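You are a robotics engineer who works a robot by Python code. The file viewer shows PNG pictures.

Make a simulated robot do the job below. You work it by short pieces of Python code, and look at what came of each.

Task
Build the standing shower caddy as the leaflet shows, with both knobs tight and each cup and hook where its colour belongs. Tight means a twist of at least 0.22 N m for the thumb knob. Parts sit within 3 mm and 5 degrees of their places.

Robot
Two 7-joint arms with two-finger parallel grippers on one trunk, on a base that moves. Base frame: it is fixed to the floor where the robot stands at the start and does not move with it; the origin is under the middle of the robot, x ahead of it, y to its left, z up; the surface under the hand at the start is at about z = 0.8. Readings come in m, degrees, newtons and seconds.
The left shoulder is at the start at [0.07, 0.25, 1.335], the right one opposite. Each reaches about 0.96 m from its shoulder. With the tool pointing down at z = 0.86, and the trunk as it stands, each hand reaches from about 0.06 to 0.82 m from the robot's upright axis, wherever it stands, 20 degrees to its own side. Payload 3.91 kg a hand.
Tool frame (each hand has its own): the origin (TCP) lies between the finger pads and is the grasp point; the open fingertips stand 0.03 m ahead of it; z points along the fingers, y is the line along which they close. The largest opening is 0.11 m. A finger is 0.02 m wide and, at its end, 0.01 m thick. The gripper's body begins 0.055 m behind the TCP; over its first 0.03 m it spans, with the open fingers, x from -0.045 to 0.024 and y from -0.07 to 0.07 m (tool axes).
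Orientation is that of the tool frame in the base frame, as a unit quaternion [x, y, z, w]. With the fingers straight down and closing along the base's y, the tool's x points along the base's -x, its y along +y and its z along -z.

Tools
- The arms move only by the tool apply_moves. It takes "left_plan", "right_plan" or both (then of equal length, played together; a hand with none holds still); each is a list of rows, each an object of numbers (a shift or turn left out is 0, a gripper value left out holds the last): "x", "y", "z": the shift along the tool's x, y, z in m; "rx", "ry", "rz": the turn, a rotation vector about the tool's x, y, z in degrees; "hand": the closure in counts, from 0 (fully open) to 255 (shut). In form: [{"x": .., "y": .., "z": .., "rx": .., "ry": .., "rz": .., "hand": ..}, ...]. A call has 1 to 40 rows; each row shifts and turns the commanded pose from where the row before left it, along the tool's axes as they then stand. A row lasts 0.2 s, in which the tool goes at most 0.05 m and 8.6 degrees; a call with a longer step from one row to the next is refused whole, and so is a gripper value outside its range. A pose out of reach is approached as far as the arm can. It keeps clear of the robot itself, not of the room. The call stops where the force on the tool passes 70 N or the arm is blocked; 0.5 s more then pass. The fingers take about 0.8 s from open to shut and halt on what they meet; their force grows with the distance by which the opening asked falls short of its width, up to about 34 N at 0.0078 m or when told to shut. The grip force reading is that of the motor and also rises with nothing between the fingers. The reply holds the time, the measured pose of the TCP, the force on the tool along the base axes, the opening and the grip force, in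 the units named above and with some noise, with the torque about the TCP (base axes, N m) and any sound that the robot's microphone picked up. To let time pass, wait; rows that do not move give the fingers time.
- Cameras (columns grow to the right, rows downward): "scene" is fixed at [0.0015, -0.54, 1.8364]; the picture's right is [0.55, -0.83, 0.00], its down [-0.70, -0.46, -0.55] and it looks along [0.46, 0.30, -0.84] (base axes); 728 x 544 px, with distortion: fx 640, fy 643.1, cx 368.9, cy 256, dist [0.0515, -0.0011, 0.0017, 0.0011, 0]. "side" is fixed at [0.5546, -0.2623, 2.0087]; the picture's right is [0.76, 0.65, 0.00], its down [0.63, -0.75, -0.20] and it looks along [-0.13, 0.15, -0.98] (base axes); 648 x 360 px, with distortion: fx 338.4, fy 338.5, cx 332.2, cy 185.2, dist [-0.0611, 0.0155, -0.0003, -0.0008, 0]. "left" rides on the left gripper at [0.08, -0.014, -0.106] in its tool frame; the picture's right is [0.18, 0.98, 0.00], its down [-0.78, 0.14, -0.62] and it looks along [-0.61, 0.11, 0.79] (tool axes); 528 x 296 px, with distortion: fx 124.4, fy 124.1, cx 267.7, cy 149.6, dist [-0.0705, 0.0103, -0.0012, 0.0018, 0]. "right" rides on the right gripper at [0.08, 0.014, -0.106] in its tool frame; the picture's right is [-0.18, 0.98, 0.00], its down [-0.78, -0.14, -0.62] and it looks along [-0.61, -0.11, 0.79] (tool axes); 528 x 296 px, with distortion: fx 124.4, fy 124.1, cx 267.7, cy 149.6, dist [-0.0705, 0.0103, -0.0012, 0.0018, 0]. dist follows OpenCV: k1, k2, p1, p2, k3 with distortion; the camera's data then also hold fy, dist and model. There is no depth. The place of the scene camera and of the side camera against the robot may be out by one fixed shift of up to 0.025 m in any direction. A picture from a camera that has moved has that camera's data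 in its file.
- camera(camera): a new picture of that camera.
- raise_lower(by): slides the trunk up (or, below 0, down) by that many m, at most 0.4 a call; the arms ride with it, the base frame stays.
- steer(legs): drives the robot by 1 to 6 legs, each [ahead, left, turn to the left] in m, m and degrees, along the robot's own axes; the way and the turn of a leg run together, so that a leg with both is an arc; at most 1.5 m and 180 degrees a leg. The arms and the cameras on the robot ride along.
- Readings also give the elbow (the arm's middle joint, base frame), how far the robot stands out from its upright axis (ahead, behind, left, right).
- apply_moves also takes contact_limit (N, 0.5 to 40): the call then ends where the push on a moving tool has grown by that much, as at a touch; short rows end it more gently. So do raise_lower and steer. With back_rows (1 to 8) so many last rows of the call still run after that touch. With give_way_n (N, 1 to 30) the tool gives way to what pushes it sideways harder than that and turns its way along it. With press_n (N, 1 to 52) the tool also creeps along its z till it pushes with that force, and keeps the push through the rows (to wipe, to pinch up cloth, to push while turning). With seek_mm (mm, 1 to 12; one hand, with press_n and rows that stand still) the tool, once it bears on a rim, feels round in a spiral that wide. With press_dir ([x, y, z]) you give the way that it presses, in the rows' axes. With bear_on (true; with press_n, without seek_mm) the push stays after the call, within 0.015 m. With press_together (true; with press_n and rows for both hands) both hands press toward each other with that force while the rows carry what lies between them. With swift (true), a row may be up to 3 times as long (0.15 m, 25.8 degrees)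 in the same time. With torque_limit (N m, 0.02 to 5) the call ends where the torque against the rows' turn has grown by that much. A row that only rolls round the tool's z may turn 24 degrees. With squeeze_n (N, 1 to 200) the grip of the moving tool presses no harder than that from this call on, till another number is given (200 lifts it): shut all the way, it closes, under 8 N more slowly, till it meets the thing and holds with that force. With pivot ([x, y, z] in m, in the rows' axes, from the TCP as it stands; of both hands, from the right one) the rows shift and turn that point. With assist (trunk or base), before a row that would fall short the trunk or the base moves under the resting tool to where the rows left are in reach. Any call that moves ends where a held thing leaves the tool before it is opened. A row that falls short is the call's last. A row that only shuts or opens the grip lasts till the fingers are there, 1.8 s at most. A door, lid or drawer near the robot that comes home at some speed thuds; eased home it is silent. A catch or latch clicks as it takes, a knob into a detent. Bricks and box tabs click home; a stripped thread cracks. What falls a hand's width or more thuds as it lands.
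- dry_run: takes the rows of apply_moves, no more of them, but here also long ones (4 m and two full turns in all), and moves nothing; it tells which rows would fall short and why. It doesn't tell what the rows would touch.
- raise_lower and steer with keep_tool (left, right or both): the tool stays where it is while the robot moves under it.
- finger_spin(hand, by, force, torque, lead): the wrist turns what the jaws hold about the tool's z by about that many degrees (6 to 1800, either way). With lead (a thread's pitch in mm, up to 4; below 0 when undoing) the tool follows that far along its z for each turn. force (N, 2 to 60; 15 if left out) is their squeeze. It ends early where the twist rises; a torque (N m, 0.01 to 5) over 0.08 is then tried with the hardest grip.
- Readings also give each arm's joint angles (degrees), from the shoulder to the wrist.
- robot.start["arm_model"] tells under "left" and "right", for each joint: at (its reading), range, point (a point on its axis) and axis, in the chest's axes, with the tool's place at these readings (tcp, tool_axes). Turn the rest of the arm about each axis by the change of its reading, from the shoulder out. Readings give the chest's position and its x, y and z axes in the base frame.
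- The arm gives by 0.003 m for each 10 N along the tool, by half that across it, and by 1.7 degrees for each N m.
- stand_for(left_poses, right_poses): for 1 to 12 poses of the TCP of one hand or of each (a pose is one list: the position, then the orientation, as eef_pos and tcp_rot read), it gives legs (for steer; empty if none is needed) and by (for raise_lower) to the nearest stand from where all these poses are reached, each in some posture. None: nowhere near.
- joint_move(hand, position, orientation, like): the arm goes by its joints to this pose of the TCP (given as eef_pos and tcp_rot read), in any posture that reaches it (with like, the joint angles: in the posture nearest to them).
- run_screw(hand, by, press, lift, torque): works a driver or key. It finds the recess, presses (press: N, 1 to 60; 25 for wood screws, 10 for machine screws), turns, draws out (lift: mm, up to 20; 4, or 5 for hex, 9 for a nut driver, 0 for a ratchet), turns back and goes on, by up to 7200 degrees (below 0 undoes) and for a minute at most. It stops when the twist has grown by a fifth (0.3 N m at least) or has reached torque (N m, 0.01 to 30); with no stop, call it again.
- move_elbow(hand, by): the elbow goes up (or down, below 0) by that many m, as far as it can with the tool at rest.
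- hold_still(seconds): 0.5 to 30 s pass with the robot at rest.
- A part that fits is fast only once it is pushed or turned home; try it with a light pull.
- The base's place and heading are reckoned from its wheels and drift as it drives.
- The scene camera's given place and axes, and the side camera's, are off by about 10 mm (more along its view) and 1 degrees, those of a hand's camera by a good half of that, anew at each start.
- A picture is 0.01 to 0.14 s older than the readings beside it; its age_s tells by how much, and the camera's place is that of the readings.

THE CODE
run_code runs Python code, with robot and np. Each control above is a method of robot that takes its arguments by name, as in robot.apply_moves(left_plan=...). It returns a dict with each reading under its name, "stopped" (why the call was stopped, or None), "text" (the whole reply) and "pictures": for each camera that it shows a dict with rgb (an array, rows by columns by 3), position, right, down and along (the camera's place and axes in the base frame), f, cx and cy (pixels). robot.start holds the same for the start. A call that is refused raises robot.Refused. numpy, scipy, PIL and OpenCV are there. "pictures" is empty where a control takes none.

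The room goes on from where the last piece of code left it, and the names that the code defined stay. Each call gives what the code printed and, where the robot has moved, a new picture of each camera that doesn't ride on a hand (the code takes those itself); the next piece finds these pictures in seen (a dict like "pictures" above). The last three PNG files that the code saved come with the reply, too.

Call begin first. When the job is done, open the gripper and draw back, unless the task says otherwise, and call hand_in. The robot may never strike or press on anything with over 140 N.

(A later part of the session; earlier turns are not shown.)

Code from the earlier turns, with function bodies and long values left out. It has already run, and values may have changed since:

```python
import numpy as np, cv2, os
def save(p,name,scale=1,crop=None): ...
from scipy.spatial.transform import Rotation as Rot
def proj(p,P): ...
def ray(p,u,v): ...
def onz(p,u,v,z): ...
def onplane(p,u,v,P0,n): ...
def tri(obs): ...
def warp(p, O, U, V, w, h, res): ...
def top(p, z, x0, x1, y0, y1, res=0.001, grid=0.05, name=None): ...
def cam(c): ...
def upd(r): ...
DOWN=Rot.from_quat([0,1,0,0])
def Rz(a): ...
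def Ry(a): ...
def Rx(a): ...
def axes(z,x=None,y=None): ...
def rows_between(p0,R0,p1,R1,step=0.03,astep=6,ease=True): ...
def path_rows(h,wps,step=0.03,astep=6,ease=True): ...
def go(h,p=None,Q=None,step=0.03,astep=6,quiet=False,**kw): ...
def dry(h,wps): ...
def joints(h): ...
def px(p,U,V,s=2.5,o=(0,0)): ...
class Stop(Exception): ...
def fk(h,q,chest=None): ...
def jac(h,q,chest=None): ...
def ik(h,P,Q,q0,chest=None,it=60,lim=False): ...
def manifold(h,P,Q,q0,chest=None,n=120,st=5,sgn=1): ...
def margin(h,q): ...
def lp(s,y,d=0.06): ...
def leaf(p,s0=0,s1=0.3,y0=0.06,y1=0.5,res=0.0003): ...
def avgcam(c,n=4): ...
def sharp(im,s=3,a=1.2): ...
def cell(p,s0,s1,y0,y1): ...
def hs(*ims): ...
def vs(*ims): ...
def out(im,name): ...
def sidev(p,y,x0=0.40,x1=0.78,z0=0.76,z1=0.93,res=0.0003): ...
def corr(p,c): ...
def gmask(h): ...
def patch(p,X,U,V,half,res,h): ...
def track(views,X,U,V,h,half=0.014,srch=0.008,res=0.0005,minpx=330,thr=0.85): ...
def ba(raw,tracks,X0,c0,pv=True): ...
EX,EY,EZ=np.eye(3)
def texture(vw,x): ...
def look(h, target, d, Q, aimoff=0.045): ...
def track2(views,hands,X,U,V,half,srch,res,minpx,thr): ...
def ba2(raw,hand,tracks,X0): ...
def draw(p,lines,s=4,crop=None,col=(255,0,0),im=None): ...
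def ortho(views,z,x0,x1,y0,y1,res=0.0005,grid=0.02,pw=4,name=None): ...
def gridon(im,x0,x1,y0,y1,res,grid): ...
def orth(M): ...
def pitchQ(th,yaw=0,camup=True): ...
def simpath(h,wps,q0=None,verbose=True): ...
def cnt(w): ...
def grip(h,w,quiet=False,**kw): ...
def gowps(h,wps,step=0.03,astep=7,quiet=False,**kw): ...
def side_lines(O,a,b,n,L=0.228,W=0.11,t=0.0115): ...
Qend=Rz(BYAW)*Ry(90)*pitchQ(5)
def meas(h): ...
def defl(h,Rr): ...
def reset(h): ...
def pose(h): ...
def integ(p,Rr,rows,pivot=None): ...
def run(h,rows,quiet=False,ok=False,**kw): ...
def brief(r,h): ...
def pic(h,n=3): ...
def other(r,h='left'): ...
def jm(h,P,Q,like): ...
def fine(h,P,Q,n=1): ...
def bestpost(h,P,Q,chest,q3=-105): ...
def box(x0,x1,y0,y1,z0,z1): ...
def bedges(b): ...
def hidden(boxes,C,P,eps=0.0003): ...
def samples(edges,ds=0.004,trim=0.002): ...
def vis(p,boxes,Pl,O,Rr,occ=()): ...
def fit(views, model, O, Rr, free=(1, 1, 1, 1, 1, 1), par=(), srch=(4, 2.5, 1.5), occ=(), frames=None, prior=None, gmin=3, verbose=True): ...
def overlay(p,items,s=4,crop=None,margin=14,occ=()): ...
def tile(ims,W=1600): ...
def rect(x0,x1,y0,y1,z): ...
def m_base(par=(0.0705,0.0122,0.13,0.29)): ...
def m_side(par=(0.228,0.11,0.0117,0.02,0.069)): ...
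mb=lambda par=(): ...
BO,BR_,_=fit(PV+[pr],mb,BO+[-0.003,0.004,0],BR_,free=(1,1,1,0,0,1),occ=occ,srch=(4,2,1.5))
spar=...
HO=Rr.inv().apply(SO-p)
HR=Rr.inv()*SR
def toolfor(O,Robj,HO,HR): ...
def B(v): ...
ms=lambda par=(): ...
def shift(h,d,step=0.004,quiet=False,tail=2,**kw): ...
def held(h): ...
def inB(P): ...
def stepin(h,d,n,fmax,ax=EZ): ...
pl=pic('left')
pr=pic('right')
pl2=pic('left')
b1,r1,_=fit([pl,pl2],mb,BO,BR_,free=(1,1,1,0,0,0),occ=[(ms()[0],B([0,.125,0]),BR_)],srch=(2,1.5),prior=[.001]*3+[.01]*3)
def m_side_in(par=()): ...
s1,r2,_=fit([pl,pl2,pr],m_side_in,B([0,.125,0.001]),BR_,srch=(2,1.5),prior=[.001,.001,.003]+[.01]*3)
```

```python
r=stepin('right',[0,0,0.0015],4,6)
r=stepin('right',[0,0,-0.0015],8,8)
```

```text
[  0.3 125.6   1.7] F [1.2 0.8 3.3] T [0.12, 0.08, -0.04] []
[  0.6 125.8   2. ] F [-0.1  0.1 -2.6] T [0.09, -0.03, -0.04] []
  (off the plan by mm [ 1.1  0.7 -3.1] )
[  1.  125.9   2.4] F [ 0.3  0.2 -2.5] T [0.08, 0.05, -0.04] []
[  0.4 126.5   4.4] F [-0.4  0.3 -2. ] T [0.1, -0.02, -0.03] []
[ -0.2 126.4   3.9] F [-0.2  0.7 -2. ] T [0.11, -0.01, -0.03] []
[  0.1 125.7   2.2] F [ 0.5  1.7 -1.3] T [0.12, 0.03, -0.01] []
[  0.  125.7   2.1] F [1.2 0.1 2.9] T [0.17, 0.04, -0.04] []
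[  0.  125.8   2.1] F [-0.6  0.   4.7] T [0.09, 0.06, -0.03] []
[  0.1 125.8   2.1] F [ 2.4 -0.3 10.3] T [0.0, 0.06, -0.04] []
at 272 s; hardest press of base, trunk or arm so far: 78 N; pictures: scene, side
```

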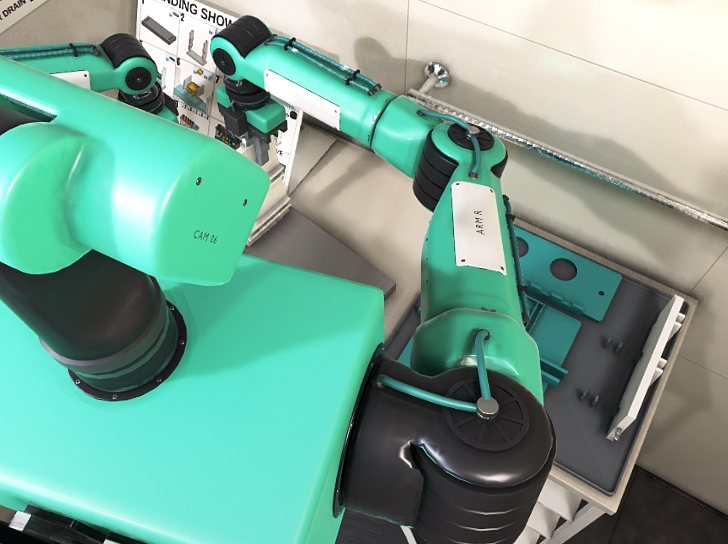

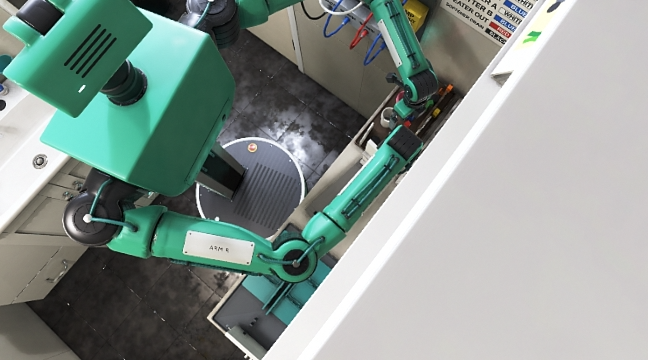

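```python
shift('right',[0,0,0.0035],quiet=True)
grip('right',0.04)
p,Rr=pose('right'); go('right',p+Rr.apply([0,0,-0.085]),Rr,step=0.015)
go('right',[0.46,-0.30,1.15],Qend,quiet=True)
go('left',[0.45,0.22,1.03],DOWN,quiet=True)
go('right',[0.44,-0.30,1.05],Rz(90)*DOWN,quiet=True)
# camera low, looking left at the joint
Qv=Rz(60)*pitchQ(50,0,False)
wps=[([0.44,-0.15,0.95],Qv),([0.43,-0.06,0.87],Qv)]
simpath('right',wps); dry('right',wps)
```

```text
right t 273.6 p [0.4842 0.0442 1.0349] z [-0.096  0.007 -0.995] x [ 0.99  -0.106 -0.096] F [0.7, -0.2, -0.1] T [0.04, -0.01, 0.04] w 0.0395 g 0.1 stop: None
right t 275.5 p [0.4917 0.044  1.1194] z [-0.094  0.007 -0.996] x [ 0.99  -0.106 -0.094] F [-0.5, -0.2, -0.8] T [0.01, 0.02, 0.01] w 0.0395 g 0.0 stop: None
[ 42.  30. -79. 119.  21. -65.  44.] elbow [ 0.43 -0.62  1.07] wrist [ 0.38 -0.26  1.1 ] m 25 e 0.0
[ 39.  16. -82. 100.  14. -59.  45.] elbow [ 0.4  -0.53  1.03] wrist [ 0.37 -0.17  1.02] m 39 e 0.0
every row is in reach
at 284 s; hardest press of base, trunk or arm so far: 78 N; pictures: scene, side
```

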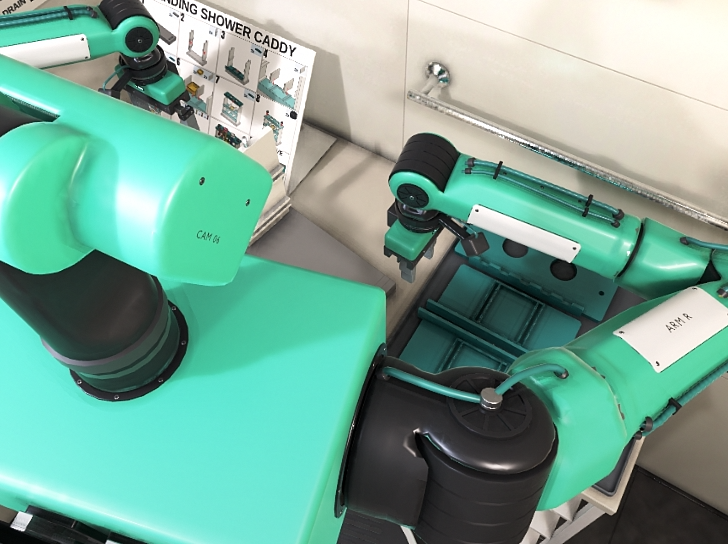

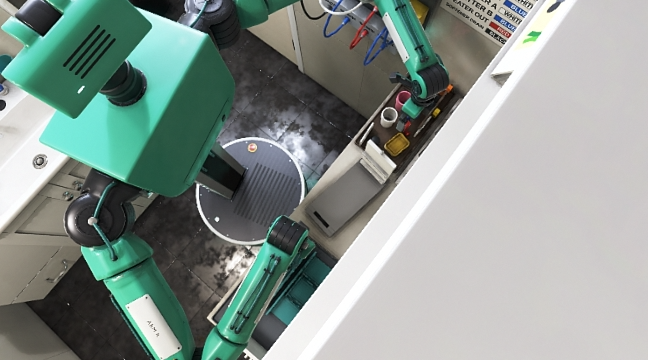

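```python
other(robot.move_elbow(hand='right',by=0.12),'right')
grip('right',0.11,quiet=True)
JV=[]
for P,Q in [([0.44,-0.12,0.98],Rz(70)*pitchQ(60,0,False)),([0.44,-0.05,0.92],Rz(75)*pitchQ(55,0,False)),([0.43,-0.045,0.875],Rz(60)*pitchQ(55,0,False)),([0.40,-0.06,0.90],Rz(20)*pitchQ(70,0,False)),([0.45,-0.075,0.90],Rz(-7)*DOWN),([0.43,-0.075,0.98],Rz(-7)*DOWN)]:
    go('right',P,Q,quiet=True); JV.append(pic('right')); joints('right')
go('right',[0.44,-0.25,1.05],DOWN,quiet=True)
occ=[(ms()[0],B([0,.125,0]),BR_)]
b1,r1,_=fit(JV,mb,BO,BR_,free=(1,1,1,0,0,1),occ=occ,srch=(2,1.5))
s1,r2,_=fit(JV,m_side_in,B([0,.125,0.001]),BR_,srch=(2,1.5))
print(r1.inv().apply(s1-b1),np.degrees((r1.inv()*r2).as_rotvec()))
def face(p,O,U,V,w,h,res=0.00025): return warp(p,O,U,V,w,h,res)
ims=[]
for v in JV[:5]:
    im=face(v,s1+r2.apply([-0.07,-0.016,0.16]),r2.apply(EX),r2.apply(-EZ),0.14,0.18).copy()
    for z in np.arange(0,0.16,0.01): cv2.line(im,(0,int((0.16-z)/0.00025)),(12,int((0.16-z)/0.00025)),(255,0,0),1); cv2.putText(im,'%d'%round(z*1000),(14,int((0.16-z)/0.00025)+4),0,0.35,(255,0,0),1)
    ims.append(im)
out(tile(ims,1700),'a.png'); save(JV[2],'b.png',5,(150,40,400,190))
```

```text
right t 285.9 p [ 0.4415 -0.2983  1.0496] z [ 0.007 -0.001 -1.   ] x [-0.008 -1.     0.001] F [1.0, -0.4, 0.2] T [0.03, -0.01, 0.04] w 0.0395 g 0.0 stop: None
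[-0.0001, -0.2988, 17.8] [0.0029, -0.2998, 1.3373] [0.644, 0.29, 0.656, 0.565]
left [82.6, 58.2, -97.1, 97.3, 84.5, -77.0, 22.3] elbow [0.1047, 0.341, 1.3075]
right [88.4, 39.5, -105.4, 126.9, 78.4, -78.0, 16.9] elbow [0.5197, -0.6525, 1.3211]
right [70.0, 24.9, -99.9, 114.9, 43.3, -60.0, 48.3] elbow [0.5168, -0.5558, 1.2111]
right [64.3, 16.9, -101.4, 101.5, 37.3, -49.6, 44.0] elbow [0.5013, -0.5085, 1.1681]
right [55.7, 13.2, -99.2, 97.7, 23.6, -58.2, 59.6] elbow [0.4728, -0.4919, 1.1162]
right [49.9, 5.1, -88.9, 97.2, 29.7, -91.2, 87.7] elbow [0.4357, -0.4395, 1.0808]
right [46.8, 4.8, -73.3, 85.6, 45.6, -96.1, 96.4] elbow [0.4245, -0.442, 1.0675]
right [51.1, 5.3, -71.3, 95.5, 51.4, -104.3, 103.0] elbow [0.4455, -0.443, 1.0897]
fit n 789 rms 0.29 O [ 0.4491 -0.0775  0.8237] dO [ 0.1 -0.8 -0.7] dR [0.   0.   0.14] par [] sd [0.  0.1 0.1 0.  0.  0.5]
fit n 470 rms 0.27 O [0.4628 0.0457 0.8262] dO [-0.8 -1.8  0.8] dR [-0.06  0.21  1.  ] par [] sd [0.1 0.1 0.1 0.8 0.7 1.2]
[-0.0005  0.124   0.0025] [-0.0874  0.1997  0.8602]
at 300 s; hardest press of base, trunk or arm so far: 78 N; pictures: scene, side, a.png, b.png
```

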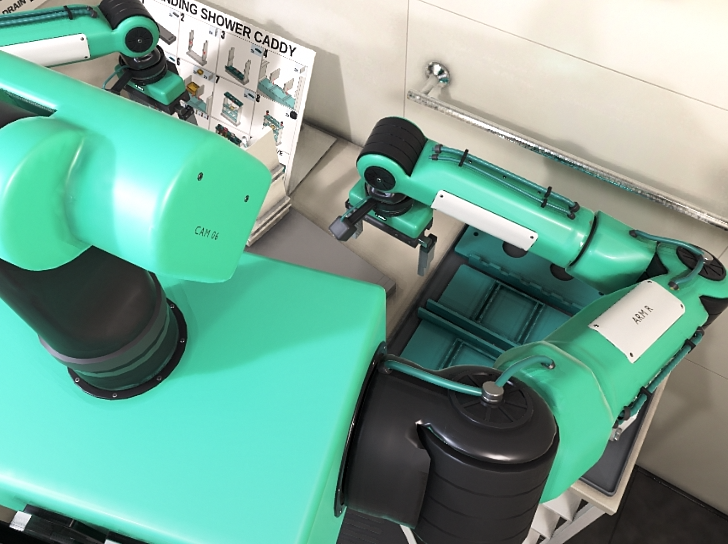

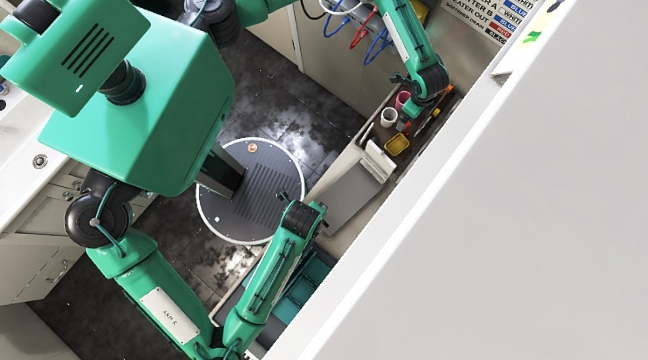

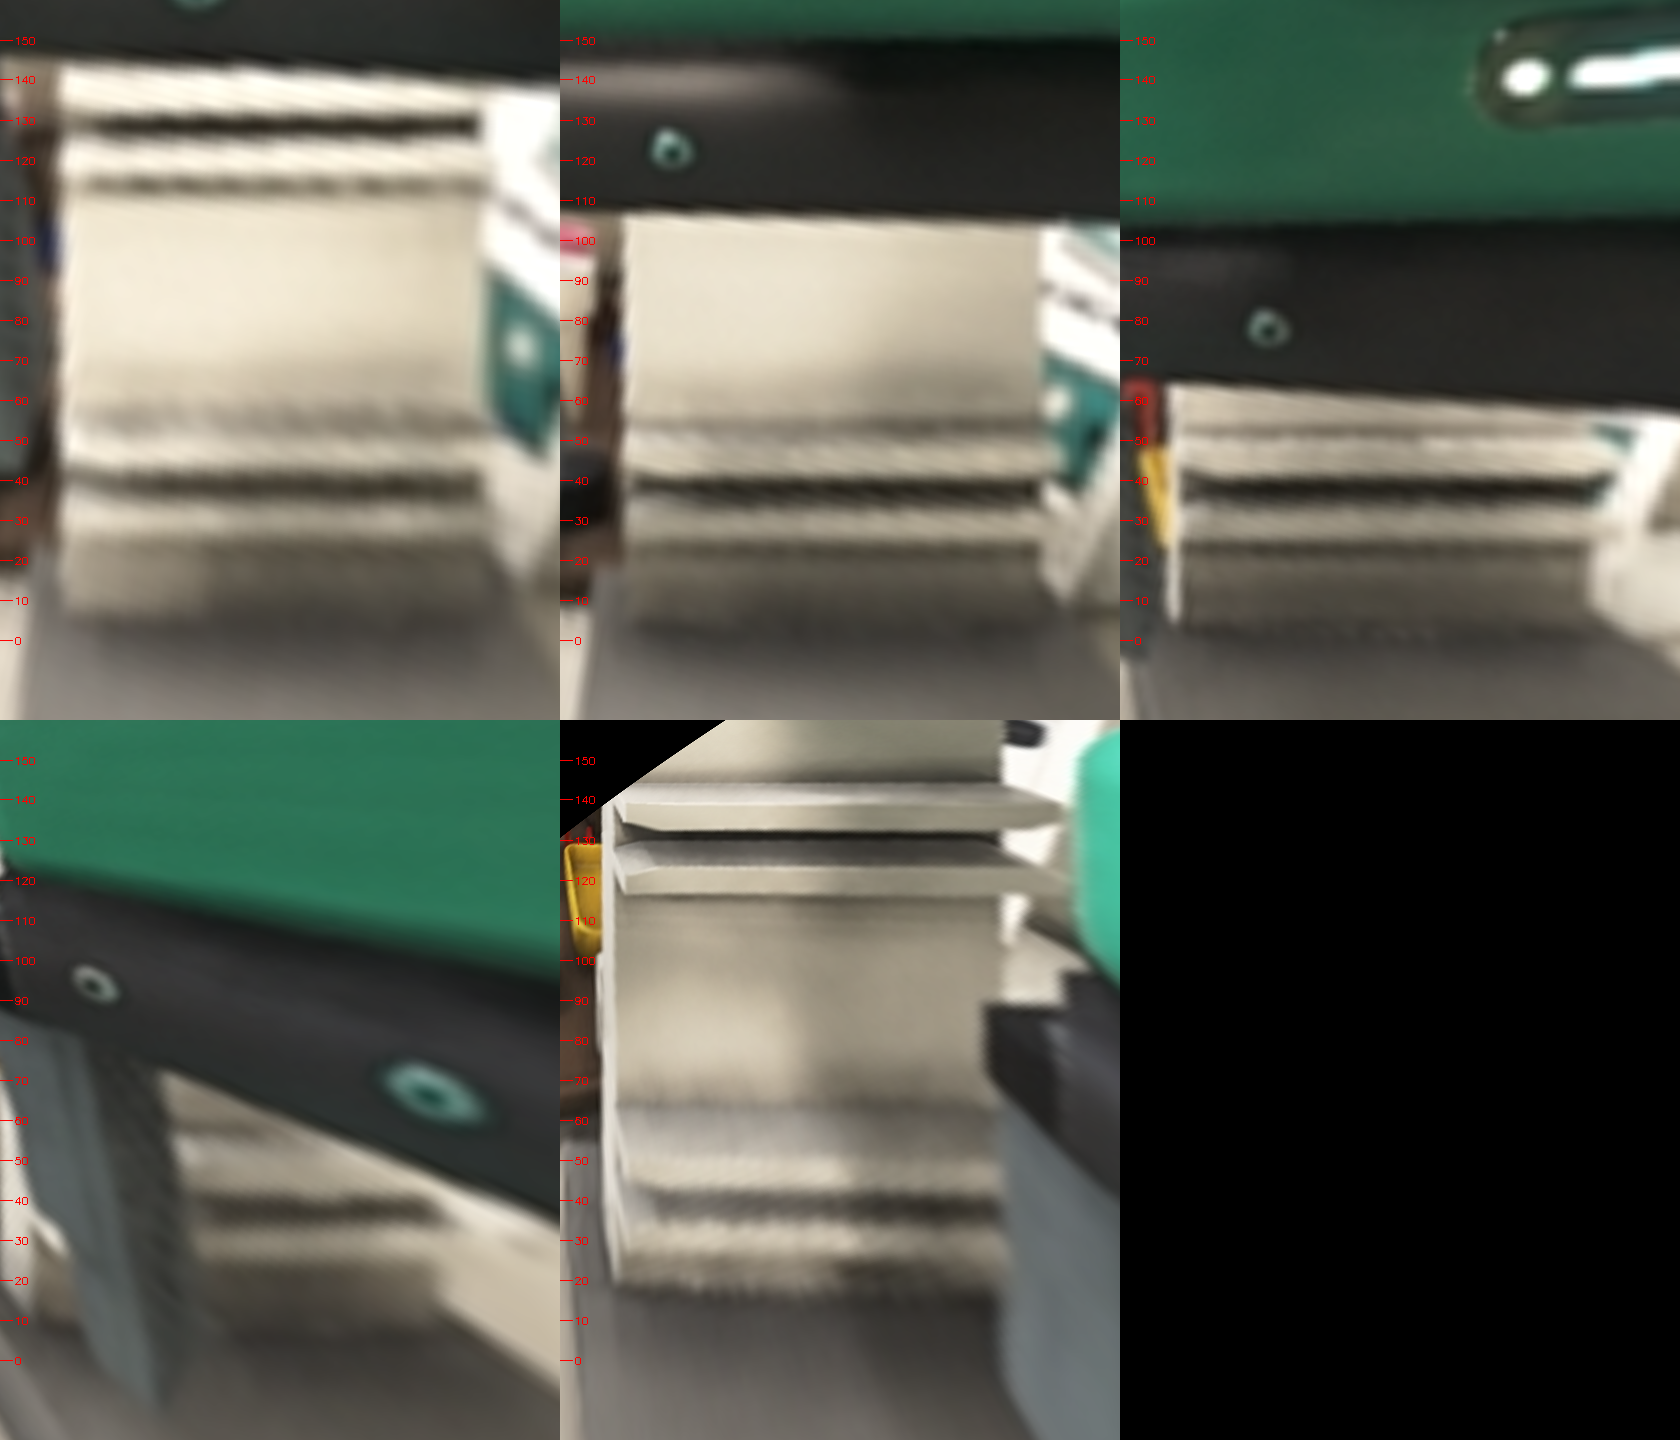

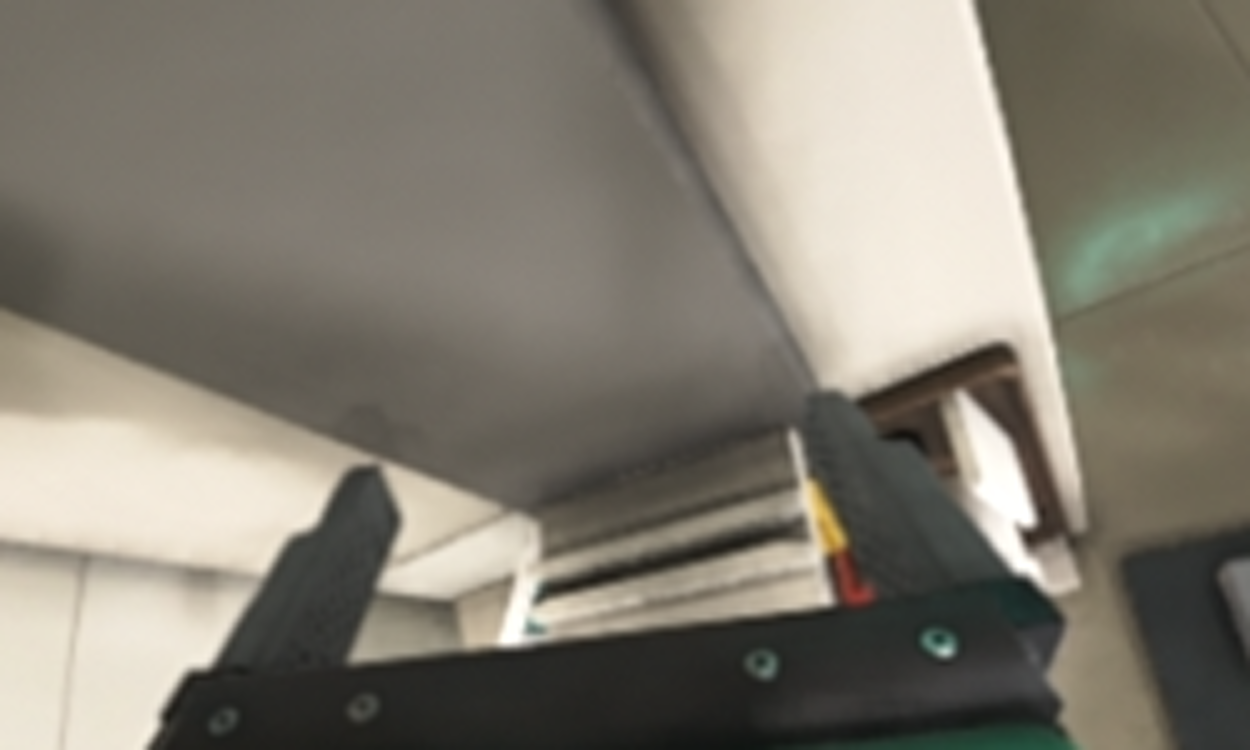

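```python
other(robot.move_elbow(hand='right',by=0.1),'right')
RSV=[]
for v,Q in [([0.045,-0.14,0.045],DOWN),([0.0,-0.14,0.045],DOWN),([0.03,-0.10,0.045],DOWN),([0.02,-0.175,0.05],DOWN)]:
    go('right',B(v),BR_*Q,quiet=True); RSV.append(pic('right'))
go('right',B([0.02,-0.175,0.15]),BR_*DOWN,quiet=True)
ims=[]
for v in RSV:
    im=warp(v,B([0.05,-0.105,0]),BR_.apply(-EY),BR_.apply(-EX),0.04,0.10,0.0001)
    im=(255*(im/255.)**0.6).astype(np.uint8); ims.append(im); print(inB(v['position']))
out(hs(*ims),'a.png')
```

```text
right t 301.5 p [ 0.4404 -0.2515  1.0489] z [-0.     0.002 -1.   ] x [-1.    -0.002 -0.   ] F [-0.3, -0.7, 0.4] T [0.02, -0.02, 0.0] w 0.1098 g 0.1 stop: None
[-0.0002, -0.2988, 17.8] [0.0031, -0.2987, 1.3349] [0.644, 0.29, 0.657, 0.521]
left [82.9, 58.3, -97.0, 97.5, 84.6, -77.3, 22.3] elbow [0.1072, 0.339, 1.3072]
right [78.3, 33.5, -93.1, 122.1, 76.4, -87.1, 106.8] elbow [0.5247, -0.6093, 1.263]
[-0.0383 -0.1231  0.1591]
[-0.0817 -0.1234  0.1594]
[-0.0529 -0.0851  0.1585]
[-0.0617 -0.161   0.1642]
at 310 s; hardest press of base, trunk or arm so far: 78 N; pictures: scene, side, a.png
```

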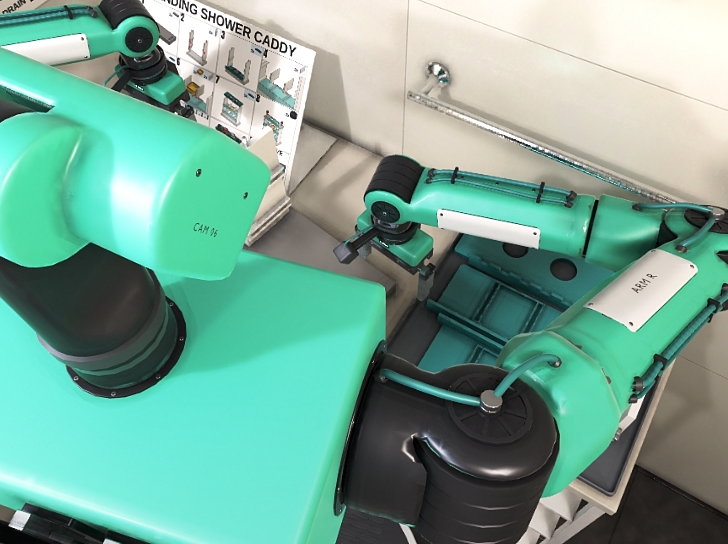

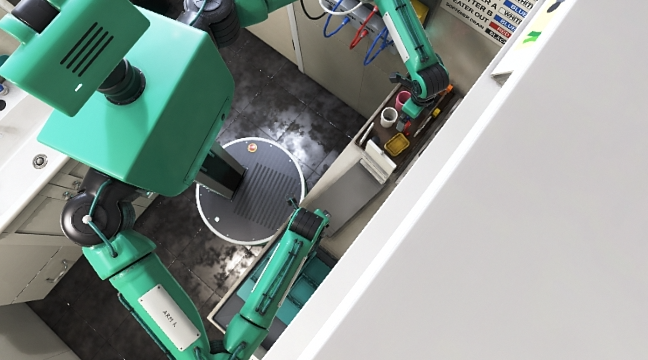

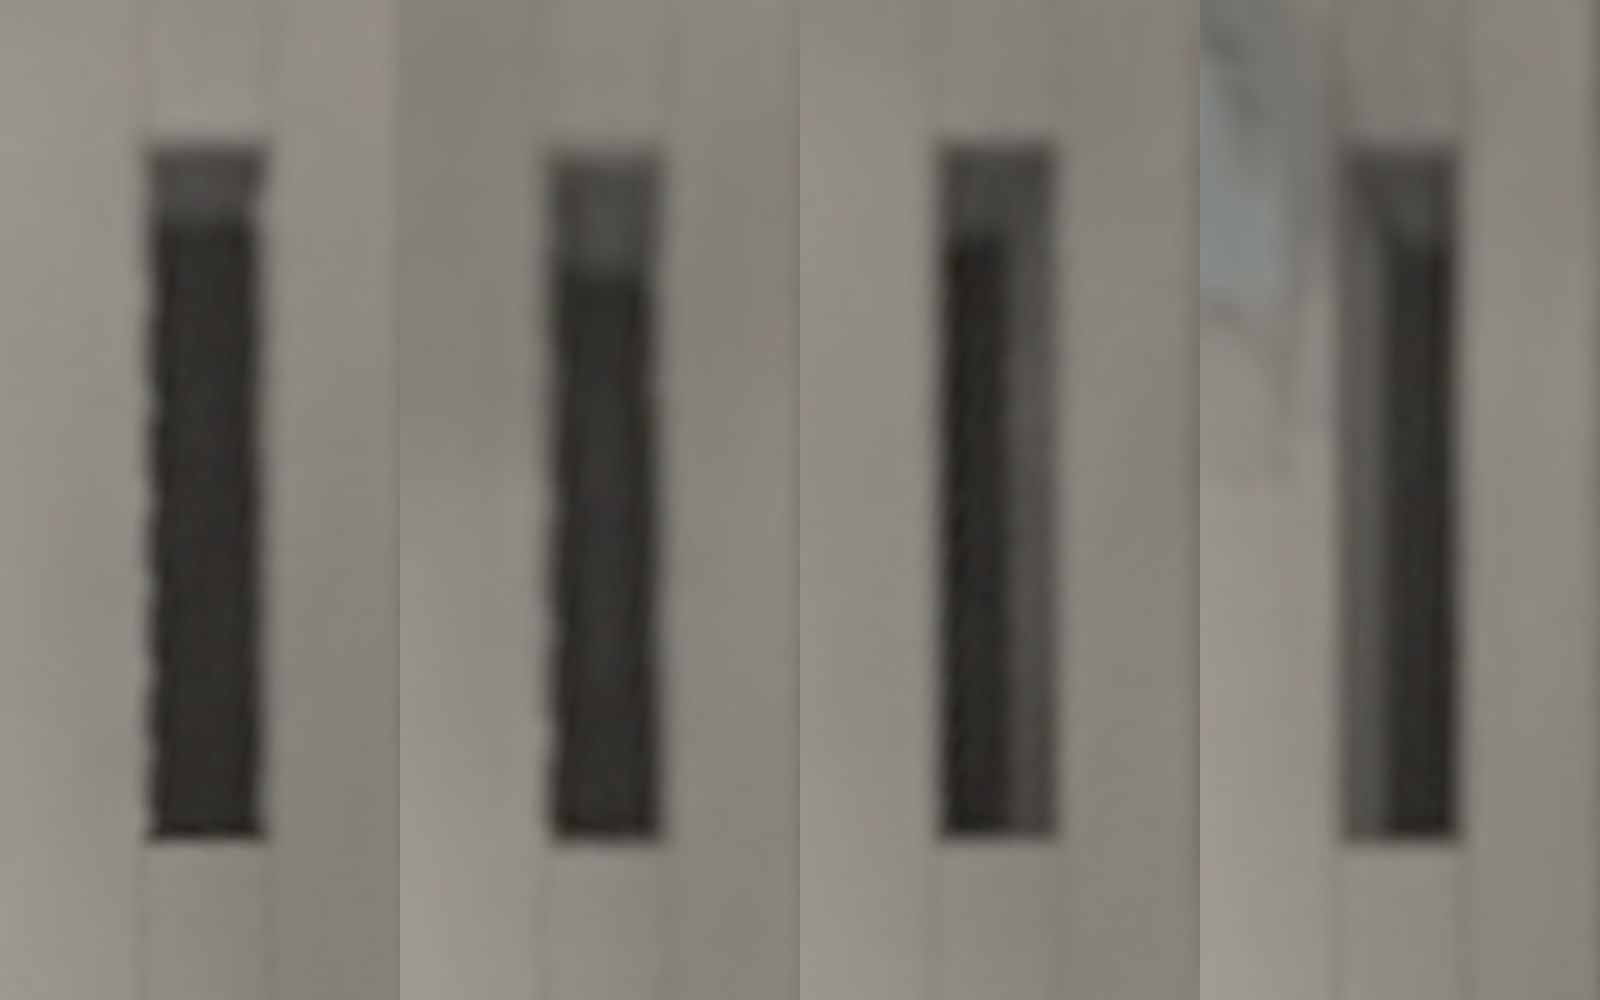

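```python
go('right',[0.46,-0.45,1.0],DOWN,quiet=True)
S2V=[]
for P in ([0.54,-0.54,0.96],[0.52,-0.64,0.99],[0.46,-0.60,0.99]):
    go('right',P,DOWN,quiet=True); S2V.append(pic('right'))
joints('right')
Rs2=Rz(2.1)*Rot.from_matrix(np.stack([EZ,EY,-EX],1)); O2=np.array([0.4505,-0.660,0.862])+Rz(2.1).apply(EX)*0.228
O2,Rs2,_=fit(S2V,ms,O2,Rs2,free=(1,1,1,0,0,1),srch=(3,2,1.5))
print('stud root',O2+Rs2.apply([0,0,0.228]),Rs2.as_matrix())
out(tile([overlay(v,[(ms(),O2,Rs2)],4) for v in S2V]),'a.png')
a2=-Rs2.apply(EZ); yaw2=np.degrees(np.arctan2(a2[1],a2[0])); Q2=pitchQ(5,yaw2); G2=O2+Rs2.apply([0,0,0.228])+a2*0.019+[0,0,0.02]
Qend2=BR_*Rz(180)*Ry(90)*pitchQ(5)
wps=[([0.44,-0.62,1.02],Rz(90)*DOWN),([0.43,-0.64,1.02],Rz(178)*DOWN),([0.42,-0.66,0.98],pitchQ(40,yaw2)),(G2-a2*0.075+[0,0,0.005],Q2),(G2,Q2),(G2+[0,0,0.045],Q2),([0.44,-0.64,0.97],pitchQ(10)),([0.45,-0.45,1.0],pitchQ(35)),([0.46,-0.35,1.10],pitchQ(70)),([0.46,-0.3,1.12],Qend),([0.46,-0.3,1.12],Rz(-90)*Qend),([0.44,-0.25,1.12],Qend2)]
simpath('right',wps); dry('right',wps)
```

```text
right [68.8, 89.1, -98.5, 130.1, 69.6, -67.9, 62.5] elbow [0.2839, -0.8915, 1.3272]
fit n 474 rms 0.19 O [ 0.6819 -0.6521  0.8605] dO [ 3.5 -0.4 -1.5] dR [0.   0.   0.28] par [] sd [0.1 0.1 0.1 0.  0.  0.8]
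stud root [ 0.4541 -0.6615  0.8605] [[ 0.     -0.0416 -0.9991]
 [ 0.      0.9991 -0.0416]
 [ 1.      0.      0.    ]]
[ 70.  95. -96. 134.  72. -70. -31.] elbow [ 0.25 -0.91  1.34] wrist [ 0.44 -0.62  1.21] m 10 e 0.0
[  67.   99.  -95.  134.   73.  -68. -122.] elbow [ 0.22 -0.91  1.35] wrist [ 0.43 -0.64  1.21] m 10 e 0.0
[  71.  104. -135.  139.  -31.  -51.  -66.] elbow [ 0.18 -0.92  1.35] wrist [ 0.27 -0.67  1.1 ] m 5 e 0.0
[  49.   63. -149.  111.  -58. -112.  -29.] elbow [ 0.37 -0.82  1.2 ] wrist [ 0.21 -0.67  0.9 ] m -2 e 0.0
[  56.   64. -147.  108.  -54. -102.  -27.] elbow [ 0.39 -0.81  1.22] wrist [ 0.28 -0.67  0.9 ] m 0 e 0.0
[  63.   71. -149.  115.  -58.  -99.  -31.] elbow [ 0.37 -0.84  1.26] wrist [ 0.28 -0.67  0.94] m -2 e 0.0
[  68.   77. -151.  128.  -57.  -97.  -40.] elbow [ 0.34 -0.86  1.29] wrist [ 0.25 -0.64  1.  ] m -4 e 0.0
[  73.   54. -131.  143.   -9. -101.  -55.] elbow [ 0.46 -0.75  1.25] wrist [ 0.29 -0.45  1.11] m 1 e 0.0
[  90.   47. -103.  138.   62.  -88.  -69.] elbow [ 0.5  -0.7   1.34] wrist [ 0.39 -0.35  1.28] m 6 e 0.0
[ 90.  42. -95. 123.  92. -85. -75.] elbow [ 0.51 -0.67  1.34] wrist [ 0.48 -0.3   1.31] m 21 e 0.0
[ 89.  44. -94. 127.  85. -82.  18.] elbow [ 0.51 -0.68  1.33] wrist [ 0.46 -0.32  1.31] m 17 e 0.0
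[ 88.  32. -93. 124.  82. -90. 117.] elbow [ 0.53 -0.6   1.32] wrist [ 0.42 -0.25  1.31] m 20 e 0.0
right hand would fall short: row 19, 20, 21, 22 (row 19: joint 4 at its end (1 is at the shoulder); short by 0.065 m and 16.0 degrees; another posture of the arm reaches the last pose; with assist the robot looks for a place from which the rows are in reach)
at 317 s; hardest press of base, trunk or arm so far: 78 N; pictures: scene, side, a.png
```

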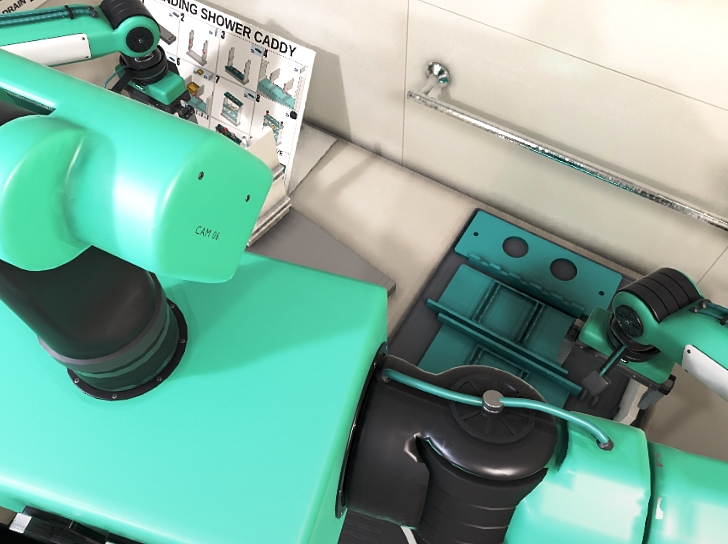

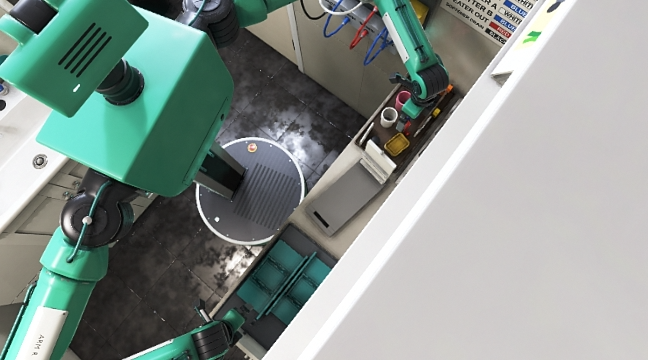

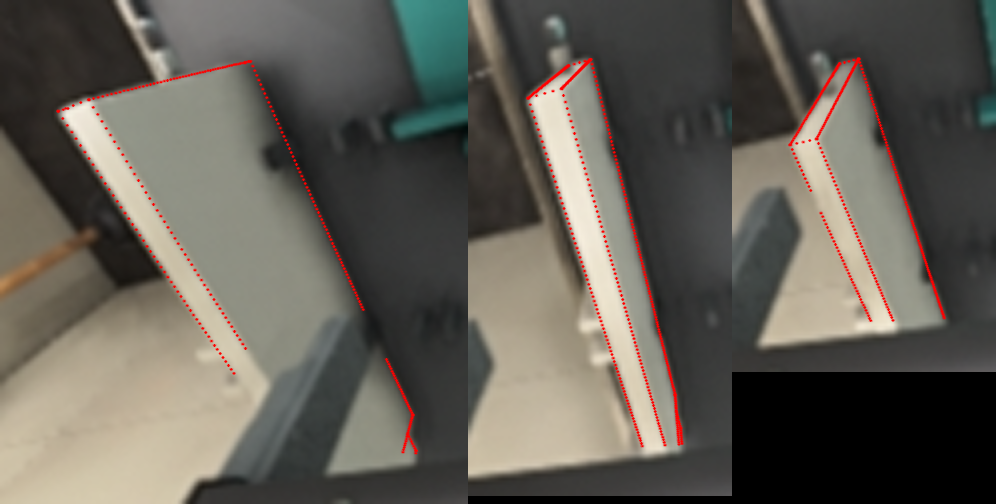

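```python
def roll(Q,a): return Q*Rz(a)
G2=O2+Rs2.apply([0,0,0.228])+a2*0.025+[0,0,0.032]
for cu in (False,True):
  Q2=pitchQ(45,yaw2,cu); z2=Q2.apply(EZ); Qm=pitchQ(45,-6.7,cu)
  for sg in (1,-1):
    wps=([([0.44,-0.62,1.02],Rz(90)*DOWN),([0.43,-0.64,1.02],Rz(178)*DOWN)] if cu else [])+[(G2-z2*0.08,Q2),(G2,Q2),(G2+[0,0,0.045],Q2),([0.45,-0.35,0.99],Q2),([0.43,-0.23,1.04],Qm),([0.43,-0.21,1.08],roll(Qm,90*sg)),([0.42,-0.2,1.09],roll(Qm,179*sg))]
    print(cu,sg,'mid axis',(roll(Qm,90*sg)*Q2.inv()).apply(a2)); simpath('right',wps)
```

```text
False 1 mid axis [ 0.4141 -0.7606 -0.5   ]
[  60.   99. -126.  135.  -26.  -51.  117.] elbow [ 0.22 -0.91  1.35] wrist [ 0.29 -0.67  1.08] m 9 e 0.0
[  61.   87. -126.  123.  -24.  -50.  122.] elbow [ 0.28 -0.89  1.31] wrist [ 0.34 -0.67  1.03] m 21 e 0.0
[  64.   94. -123.  129.  -18.  -48.  113.] elbow [ 0.25 -0.91  1.33] wrist [ 0.34 -0.67  1.07] m 15 e 0.0
[  64.   42. -110.  137.    9. -101.  116.] elbow [ 0.48 -0.68  1.2 ] wrist [ 0.32 -0.36  1.12] m 7 e 0.0
[  64.   19.  -97.  127.   24. -121.  121.] elbow [ 0.5  -0.52  1.17] wrist [ 0.3  -0.21  1.17] m -6 e 0.0
[  43.   13.  -73.  127.   -1. -131.  180.] elbow [ 0.42 -0.5   1.06] wrist [ 0.3  -0.19  1.21] m -16 e 0.0
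[  23.    1.  -57.  126.  -31. -126.  238.] elbow [ 0.29 -0.46  0.98] wrist [ 0.29 -0.18  1.22] m -66 e 0.0
False -1 mid axis [ 0.5791  0.6439 -0.5   ]
[  60.   99. -126.  135.  -26.  -51.  117.] elbow [ 0.22 -0.91  1.35] wrist [ 0.29 -0.67  1.08] m 9 e 0.0
[  61.   87. -126.  123.  -24.  -50.  122.] elbow [ 0.28 -0.89  1.31] wrist [ 0.34 -0.67  1.03] m 21 e 0.0
[  64.   94. -123.  129.  -18.  -48.  113.] elbow [ 0.25 -0.91  1.33] wrist [ 0.34 -0.67  1.07] m 15 e 0.0
[  64.   42. -110.  137.    9. -101.  116.] elbow [ 0.48 -0.68  1.2 ] wrist [ 0.32 -0.36  1.12] m 7 e 0.0
[  64.   19.  -97.  127.   24. -121.  121.] elbow [ 0.5  -0.52  1.17] wrist [ 0.3  -0.21  1.17] m -6 e 0.0
[  88.   11. -111.  126.   48. -110.   51.] elbow [ 0.53 -0.46  1.32] wrist [ 0.3  -0.19  1.21] m 5 e 0.0
[ 106.    1. -122.  126.   61.  -95.  -26.] elbow [ 0.51 -0.39  1.44] wrist [ 0.29 -0.18  1.22] m 18 e 0.0
True 1 mid axis [ 0.4141 -0.7606 -0.5   ]
[ 70.  95. -96. 134.  72. -70. -31.] elbow [ 0.25 -0.91  1.34] wrist [ 0.44 -0.62  1.21] m 10 e 0.0
[  67.   99.  -95.  134.   73.  -68. -122.] elbow [ 0.22 -0.91  1.35] wrist [ 0.43 -0.64  1.21] m 10 e 0.0
[  66.  100. -131.  135.  -26.  -50.  -65.] elbow [ 0.21 -0.92  1.35] wrist [ 0.29 -0.67  1.08] m 9 e 0.0
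[  67.   87. -132.  123.  -24.  -50.  -57.] elbow [ 0.29 -0.89  1.31] wrist [ 0.34 -0.67  1.03] m 15 e 0.0
[  70.   95. -129.  129.  -18.  -47.  -68.] elbow [ 0.24 -0.91  1.33] wrist [ 0.34 -0.67  1.07] m 15 e 0.0
[  68.   41. -114.  137.   11. -101.  -60.] elbow [ 0.49 -0.67  1.22] wrist [ 0.32 -0.36  1.12] m 7 e 0.0
[  67.   19. -100.  127.   27. -120.  -55.] elbow [ 0.51 -0.52  1.19] wrist [ 0.3  -0.21  1.17] m -5 e 0.0
[  46.   14.  -76.  126.    4. -131.    5.] elbow [ 0.44 -0.51  1.07] wrist [ 0.3  -0.19  1.21] m -16 e 0.0
[  26.    2.  -60.  126.  -27. -128.   62.] elbow [ 0.31 -0.46  0.98] wrist [ 0.29 -0.18  1.22] m -13 e 0.0
True -1 mid axis [ 0.5791  0.6439 -0.5   ]
[ 70.  95. -96. 134.  72. -70. -31.] elbow [ 0.25 -0.91  1.34] wrist [ 0.44 -0.62  1.21] m 10 e 0.0
[  67.   99.  -95.  134.   73.  -68. -122.] elbow [ 0.22 -0.91  1.35] wrist [ 0.43 -0.64  1.21] m 10 e 0.0
[  66.  100. -131.  135.  -26.  -50.  -65.] elbow [ 0.21 -0.92  1.35] wrist [ 0.29 -0.67  1.08] m 9 e 0.0
[  67.   87. -132.  123.  -24.  -50.  -57.] elbow [ 0.29 -0.89  1.31] wrist [ 0.34 -0.67  1.03] m 15 e 0.0
[  70.   95. -129.  129.  -18.  -47.  -68.] elbow [ 0.24 -0.91  1.33] wrist [ 0.34 -0.67  1.07] m 15 e 0.0
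[  68.   41. -114.  137.   11. -101.  -60.] elbow [ 0.49 -0.67  1.22] wrist [ 0.32 -0.36  1.12] m 7 e 0.0
[  67.   19. -100.  127.   27. -120.  -55.] elbow [ 0.51 -0.52  1.19] wrist [ 0.3  -0.21  1.17] m -5 e 0.0
[  91.   10. -113.  126.   50. -107. -127.] elbow [ 0.53 -0.45  1.34] wrist [ 0.3  -0.19  1.21] m 8 e 0.0
[ 108.   -1. -124.  126.   63.  -92. -204.] elbow [ 0.5  -0.39  1.45] wrist [ 0.29 -0.18  1.22] m -32 e 0.0
at 317 s; hardest press of base, trunk or arm so far: 78 N; pictures: none, as the robot has not moved
```

```python
TH=20; Q2=pitchQ(TH,yaw2); z2=Q2.apply(EZ); G2=O2+Rs2.apply([0,0,0.228])+a2*0.02+[0,0,0.022]
Qend2=BR_*Rz(180)*Ry(90)*pitchQ(TH)
wA=[([0.46,-0.62,1.0],Rz(90)*DOWN),([0.45,-0.64,1.0],Rz(178)*DOWN),([0.43,-0.66,0.97],pitchQ(50,yaw2)),(G2-z2*0.07,Q2)]
wB=[(G2,Q2),(G2+[0,0,0.045],Q2)]
wC=[([0.46,-0.62,0.97],pitchQ(35)),([0.46,-0.45,1.025],pitchQ(52)),([0.46,-0.35,1.08],pitchQ(75)),([0.46,-0.3,1.10],Rz(180)*DOWN),([0.46,-0.3,1.10],Rz(90)*DOWN),([0.45,-0.28,1.10],BR_*DOWN),([0.42,-0.20,1.09],Qend2),([0.41,-0.20,1.03],Qend2)]
simpath('right',wA+wB+wC); dry('right',wA+wB+wC)
```

```text
[ 69.  92. -98. 129.  72. -68. -31.] elbow [ 0.27 -0.9   1.33] wrist [ 0.46 -0.62  1.19] m 15 e 0.0
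[  68.   95.  -97.  130.   72.  -67. -122.] elbow [ 0.24 -0.91  1.34] wrist [ 0.45 -0.64  1.19] m 14 e 0.0
[  66.  103. -123.  138.  -10.  -46.  -77.] elbow [ 0.19 -0.92  1.36] wrist [ 0.31 -0.67  1.12] m 6 e 0.0
[  57.   77. -146.  122.  -57.  -89.  -35.] elbow [ 0.33 -0.87  1.27] wrist [ 0.23 -0.67  0.97] m 1 e 0.0
[  60.   74. -143.  115.  -51.  -82.  -33.] elbow [ 0.35 -0.85  1.26] wrist [ 0.3  -0.67  0.95] m 4 e 0.0
[  66.   82. -143.  122.  -52.  -77.  -39.] elbow [ 0.31 -0.88  1.3 ] wrist [ 0.3  -0.67  0.99] m 4 e 0.0
[  74.   90. -138.  137.  -30.  -66.  -59.] elbow [ 0.27 -0.9   1.32] wrist [ 0.3  -0.62  1.08] m 7 e 0.0
[  83.   61. -124.  145.   18.  -86.  -64.] elbow [ 0.44 -0.78  1.3 ] wrist [ 0.34 -0.45  1.17] m -1 e 0.0
[  93.   47. -108.  136.   65.  -82.  -70.] elbow [ 0.5  -0.7   1.35] wrist [ 0.41 -0.35  1.26] m 8 e 0.0
[  93.   41. -102.  125.   86.  -81.  -78.] elbow [ 0.51 -0.66  1.35] wrist [ 0.46 -0.3   1.29] m 19 e 0.0
[  91.   41. -100.  125.   86.  -82.   12.] elbow [ 0.51 -0.66  1.34] wrist [ 0.46 -0.3   1.29] m 19 e 0.0
[ 89.  38. -97. 124.  85. -84. 111.] elbow [ 0.52 -0.64  1.33] wrist [ 0.45 -0.28  1.29] m 20 e 0.0
[  91.   18. -103.  124.   68.  -92.  131.] elbow [ 0.54 -0.51  1.34] wrist [ 0.36 -0.19  1.27] m 20 e 0.0
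[  85.   17. -108.  122.   61.  -90.  134.] elbow [ 0.54 -0.5   1.3 ] wrist [ 0.35 -0.19  1.21] m 22 e 0.0
right hand would fall short: row 16, 17, 18, 19, 20, 21 (row 16: joint 4 at its end (1 is at the shoulder); short by 0.009 m and 1.0 degrees; another posture of the arm reaches the last pose; with assist the robot looks for a place from which the rows are in reach)
at 317 s; hardest press of base, trunk or arm so far: 78 N; pictures: scene, side
```

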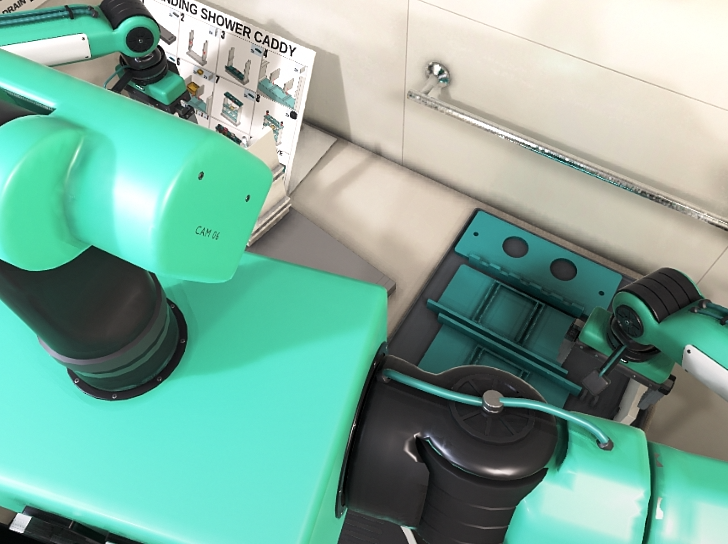

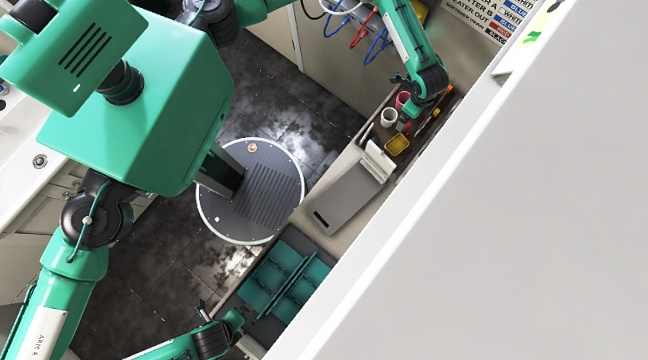

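```python
wC=[([0.47,-0.62,0.945],pitchQ(22)),([0.47,-0.38,0.96],pitchQ(25)),([0.48,-0.31,1.05],pitchQ(55)),([0.47,-0.3,1.10],Rz(180)*DOWN),([0.46,-0.3,1.10],Rz(90)*DOWN),([0.45,-0.28,1.10],BR_*DOWN),([0.42,-0.20,1.09],Qend2)]
simpath('right',wA+wB+wC); d=dry('right',wA+wB+wC)
assert 'every row' in d['text']
grip('right',0.034,quiet=True)
gowps('right',wA); joints('right'); fine('right',*wA[-1])
pr=pic('right')
O2b,Rs2b,_=fit([pr],ms,O2,Rs2,free=(0,1,1,0,0,0),srch=(2,1.5))
out(overlay(pr,[(ms(),O2,Rs2)],5),'a.png')
G2=G2+0.5*(O2b-O2)
r=go('right',G2,Q2,step=0.01,contact_limit=6); assert r['stopped'] is None
r=grip('right',0.0); r=run('right',[{},{}])
p,Rr=pose('right'); Om=0.5*(O2+O2b); HO=Rr.inv().apply(Om-p); HR=Rr.inv()*Rs2
r=go('right',p+[0,0,0.045],Rr,step=0.008,contact_limit=12)
```

```text
[ 69.  92. -98. 129.  72. -68. -31.] elbow [ 0.27 -0.9   1.33] wrist [ 0.46 -0.62  1.19] m 15 e 0.0
[  68.   95.  -97.  130.   72.  -67. -122.] elbow [ 0.24 -0.91  1.34] wrist [ 0.45 -0.64  1.19] m 14 e 0.0
[  66.  103. -123.  138.  -10.  -46.  -77.] elbow [ 0.19 -0.92  1.36] wrist [ 0.31 -0.67  1.12] m 6 e 0.0
[  57.   77. -146.  122.  -57.  -89.  -35.] elbow [ 0.33 -0.87  1.27] wrist [ 0.23 -0.67  0.97] m 1 e 0.0
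[  60.   74. -143.  115.  -51.  -82.  -33.] elbow [ 0.35 -0.85  1.26] wrist [ 0.3  -0.67  0.95] m 4 e 0.0
[  66.   82. -143.  122.  -52.  -77.  -39.] elbow [ 0.31 -0.88  1.3 ] wrist [ 0.3  -0.67  0.99] m 4 e 0.0
[  67.   78. -141.  129.  -44.  -82.  -45.] elbow [ 0.33 -0.87  1.29] wrist [ 0.29 -0.62  1.02] m 6 e 0.0
[  61.   41. -122.  129.  -16. -109.  -57.] elbow [ 0.47 -0.67  1.18] wrist [ 0.3  -0.38  1.04] m 6 e 0.0
[  72.   39.  -98.  134.   35. -100.  -68.] elbow [ 0.5  -0.65  1.24] wrist [ 0.37 -0.31  1.21] m 10 e 0.0
[ 75.  41. -82. 124.  80. -95. -82.] elbow [ 0.5  -0.67  1.26] wrist [ 0.47 -0.3   1.29] m 20 e 0.0
[ 71.  41. -77. 125.  78. -99.   9.] elbow [ 0.5  -0.66  1.24] wrist [ 0.46 -0.3   1.29] m 16 e 0.0
[  65.   36.  -71.  124.   75. -104.  107.] elbow [ 0.5  -0.64  1.2 ] wrist [ 0.45 -0.28  1.29] m 11 e 0.0
[  69.   19.  -83.  124.   56. -112.  121.] elbow [ 0.52 -0.52  1.2 ] wrist [ 0.36 -0.19  1.27] m 3 e 0.0
every row is in reach
right t 328.4 p [ 0.409  -0.6637  0.9063] z [ 0.939  0.037 -0.343] x [0.343 0.011 0.939] F [0.3, -0.7, 0.2] T [0.01, -0.01, 0.01] w 0.0338 g 0.0 stop: None
right [42.3, 80.2, -129.8, 122.2, -59.3, -85.5, -37.2] elbow [0.3041, -0.8789, 1.2696]
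fit n 183 rms 0.2 O [ 0.6819 -0.6509  0.8628] dO [0.  1.2 2.3] dR [0. 0. 0.] par [] sd [0.  0.1 0.5 0.  0.  0. ]
right t 332.4 p [ 0.4741 -0.6604  0.8834] z [ 0.94   0.039 -0.339] x [0.338 0.017 0.941] F [0.2, 0.2, -0.5] T [-0.02, -0.01, 0.0] w 0.0338 g 0.0 stop: None
right t 333.0 p [ 0.4736 -0.6599  0.8836] z [ 0.939  0.041 -0.34 ] x [0.34  0.017 0.94 ] F [-0.6, -0.1, 0.3] T [0.04, -0.06, -0.03] w 0.0118 g 33.7 stop: None
right t 333.5 p [ 0.4736 -0.66    0.8836] z [ 0.939  0.043 -0.34 ] x [0.34  0.016 0.94 ] F [-1.0, 0.6, 0.0] T [0.01, -0.03, -0.02] w 0.0118 g 34.2 stop: None
right t 336.0 p [ 0.4732 -0.6614  0.928 ] z [ 0.939  0.042 -0.34 ] x [0.34  0.012 0.94 ] F [-0.8, 0.2, -2.7] T [0.0, 0.26, 0.01] w 0.0118 g 33.9 stop: None
at 336 s; hardest press of base, trunk or arm so far: 78 N; pictures: scene, side, a.png
```

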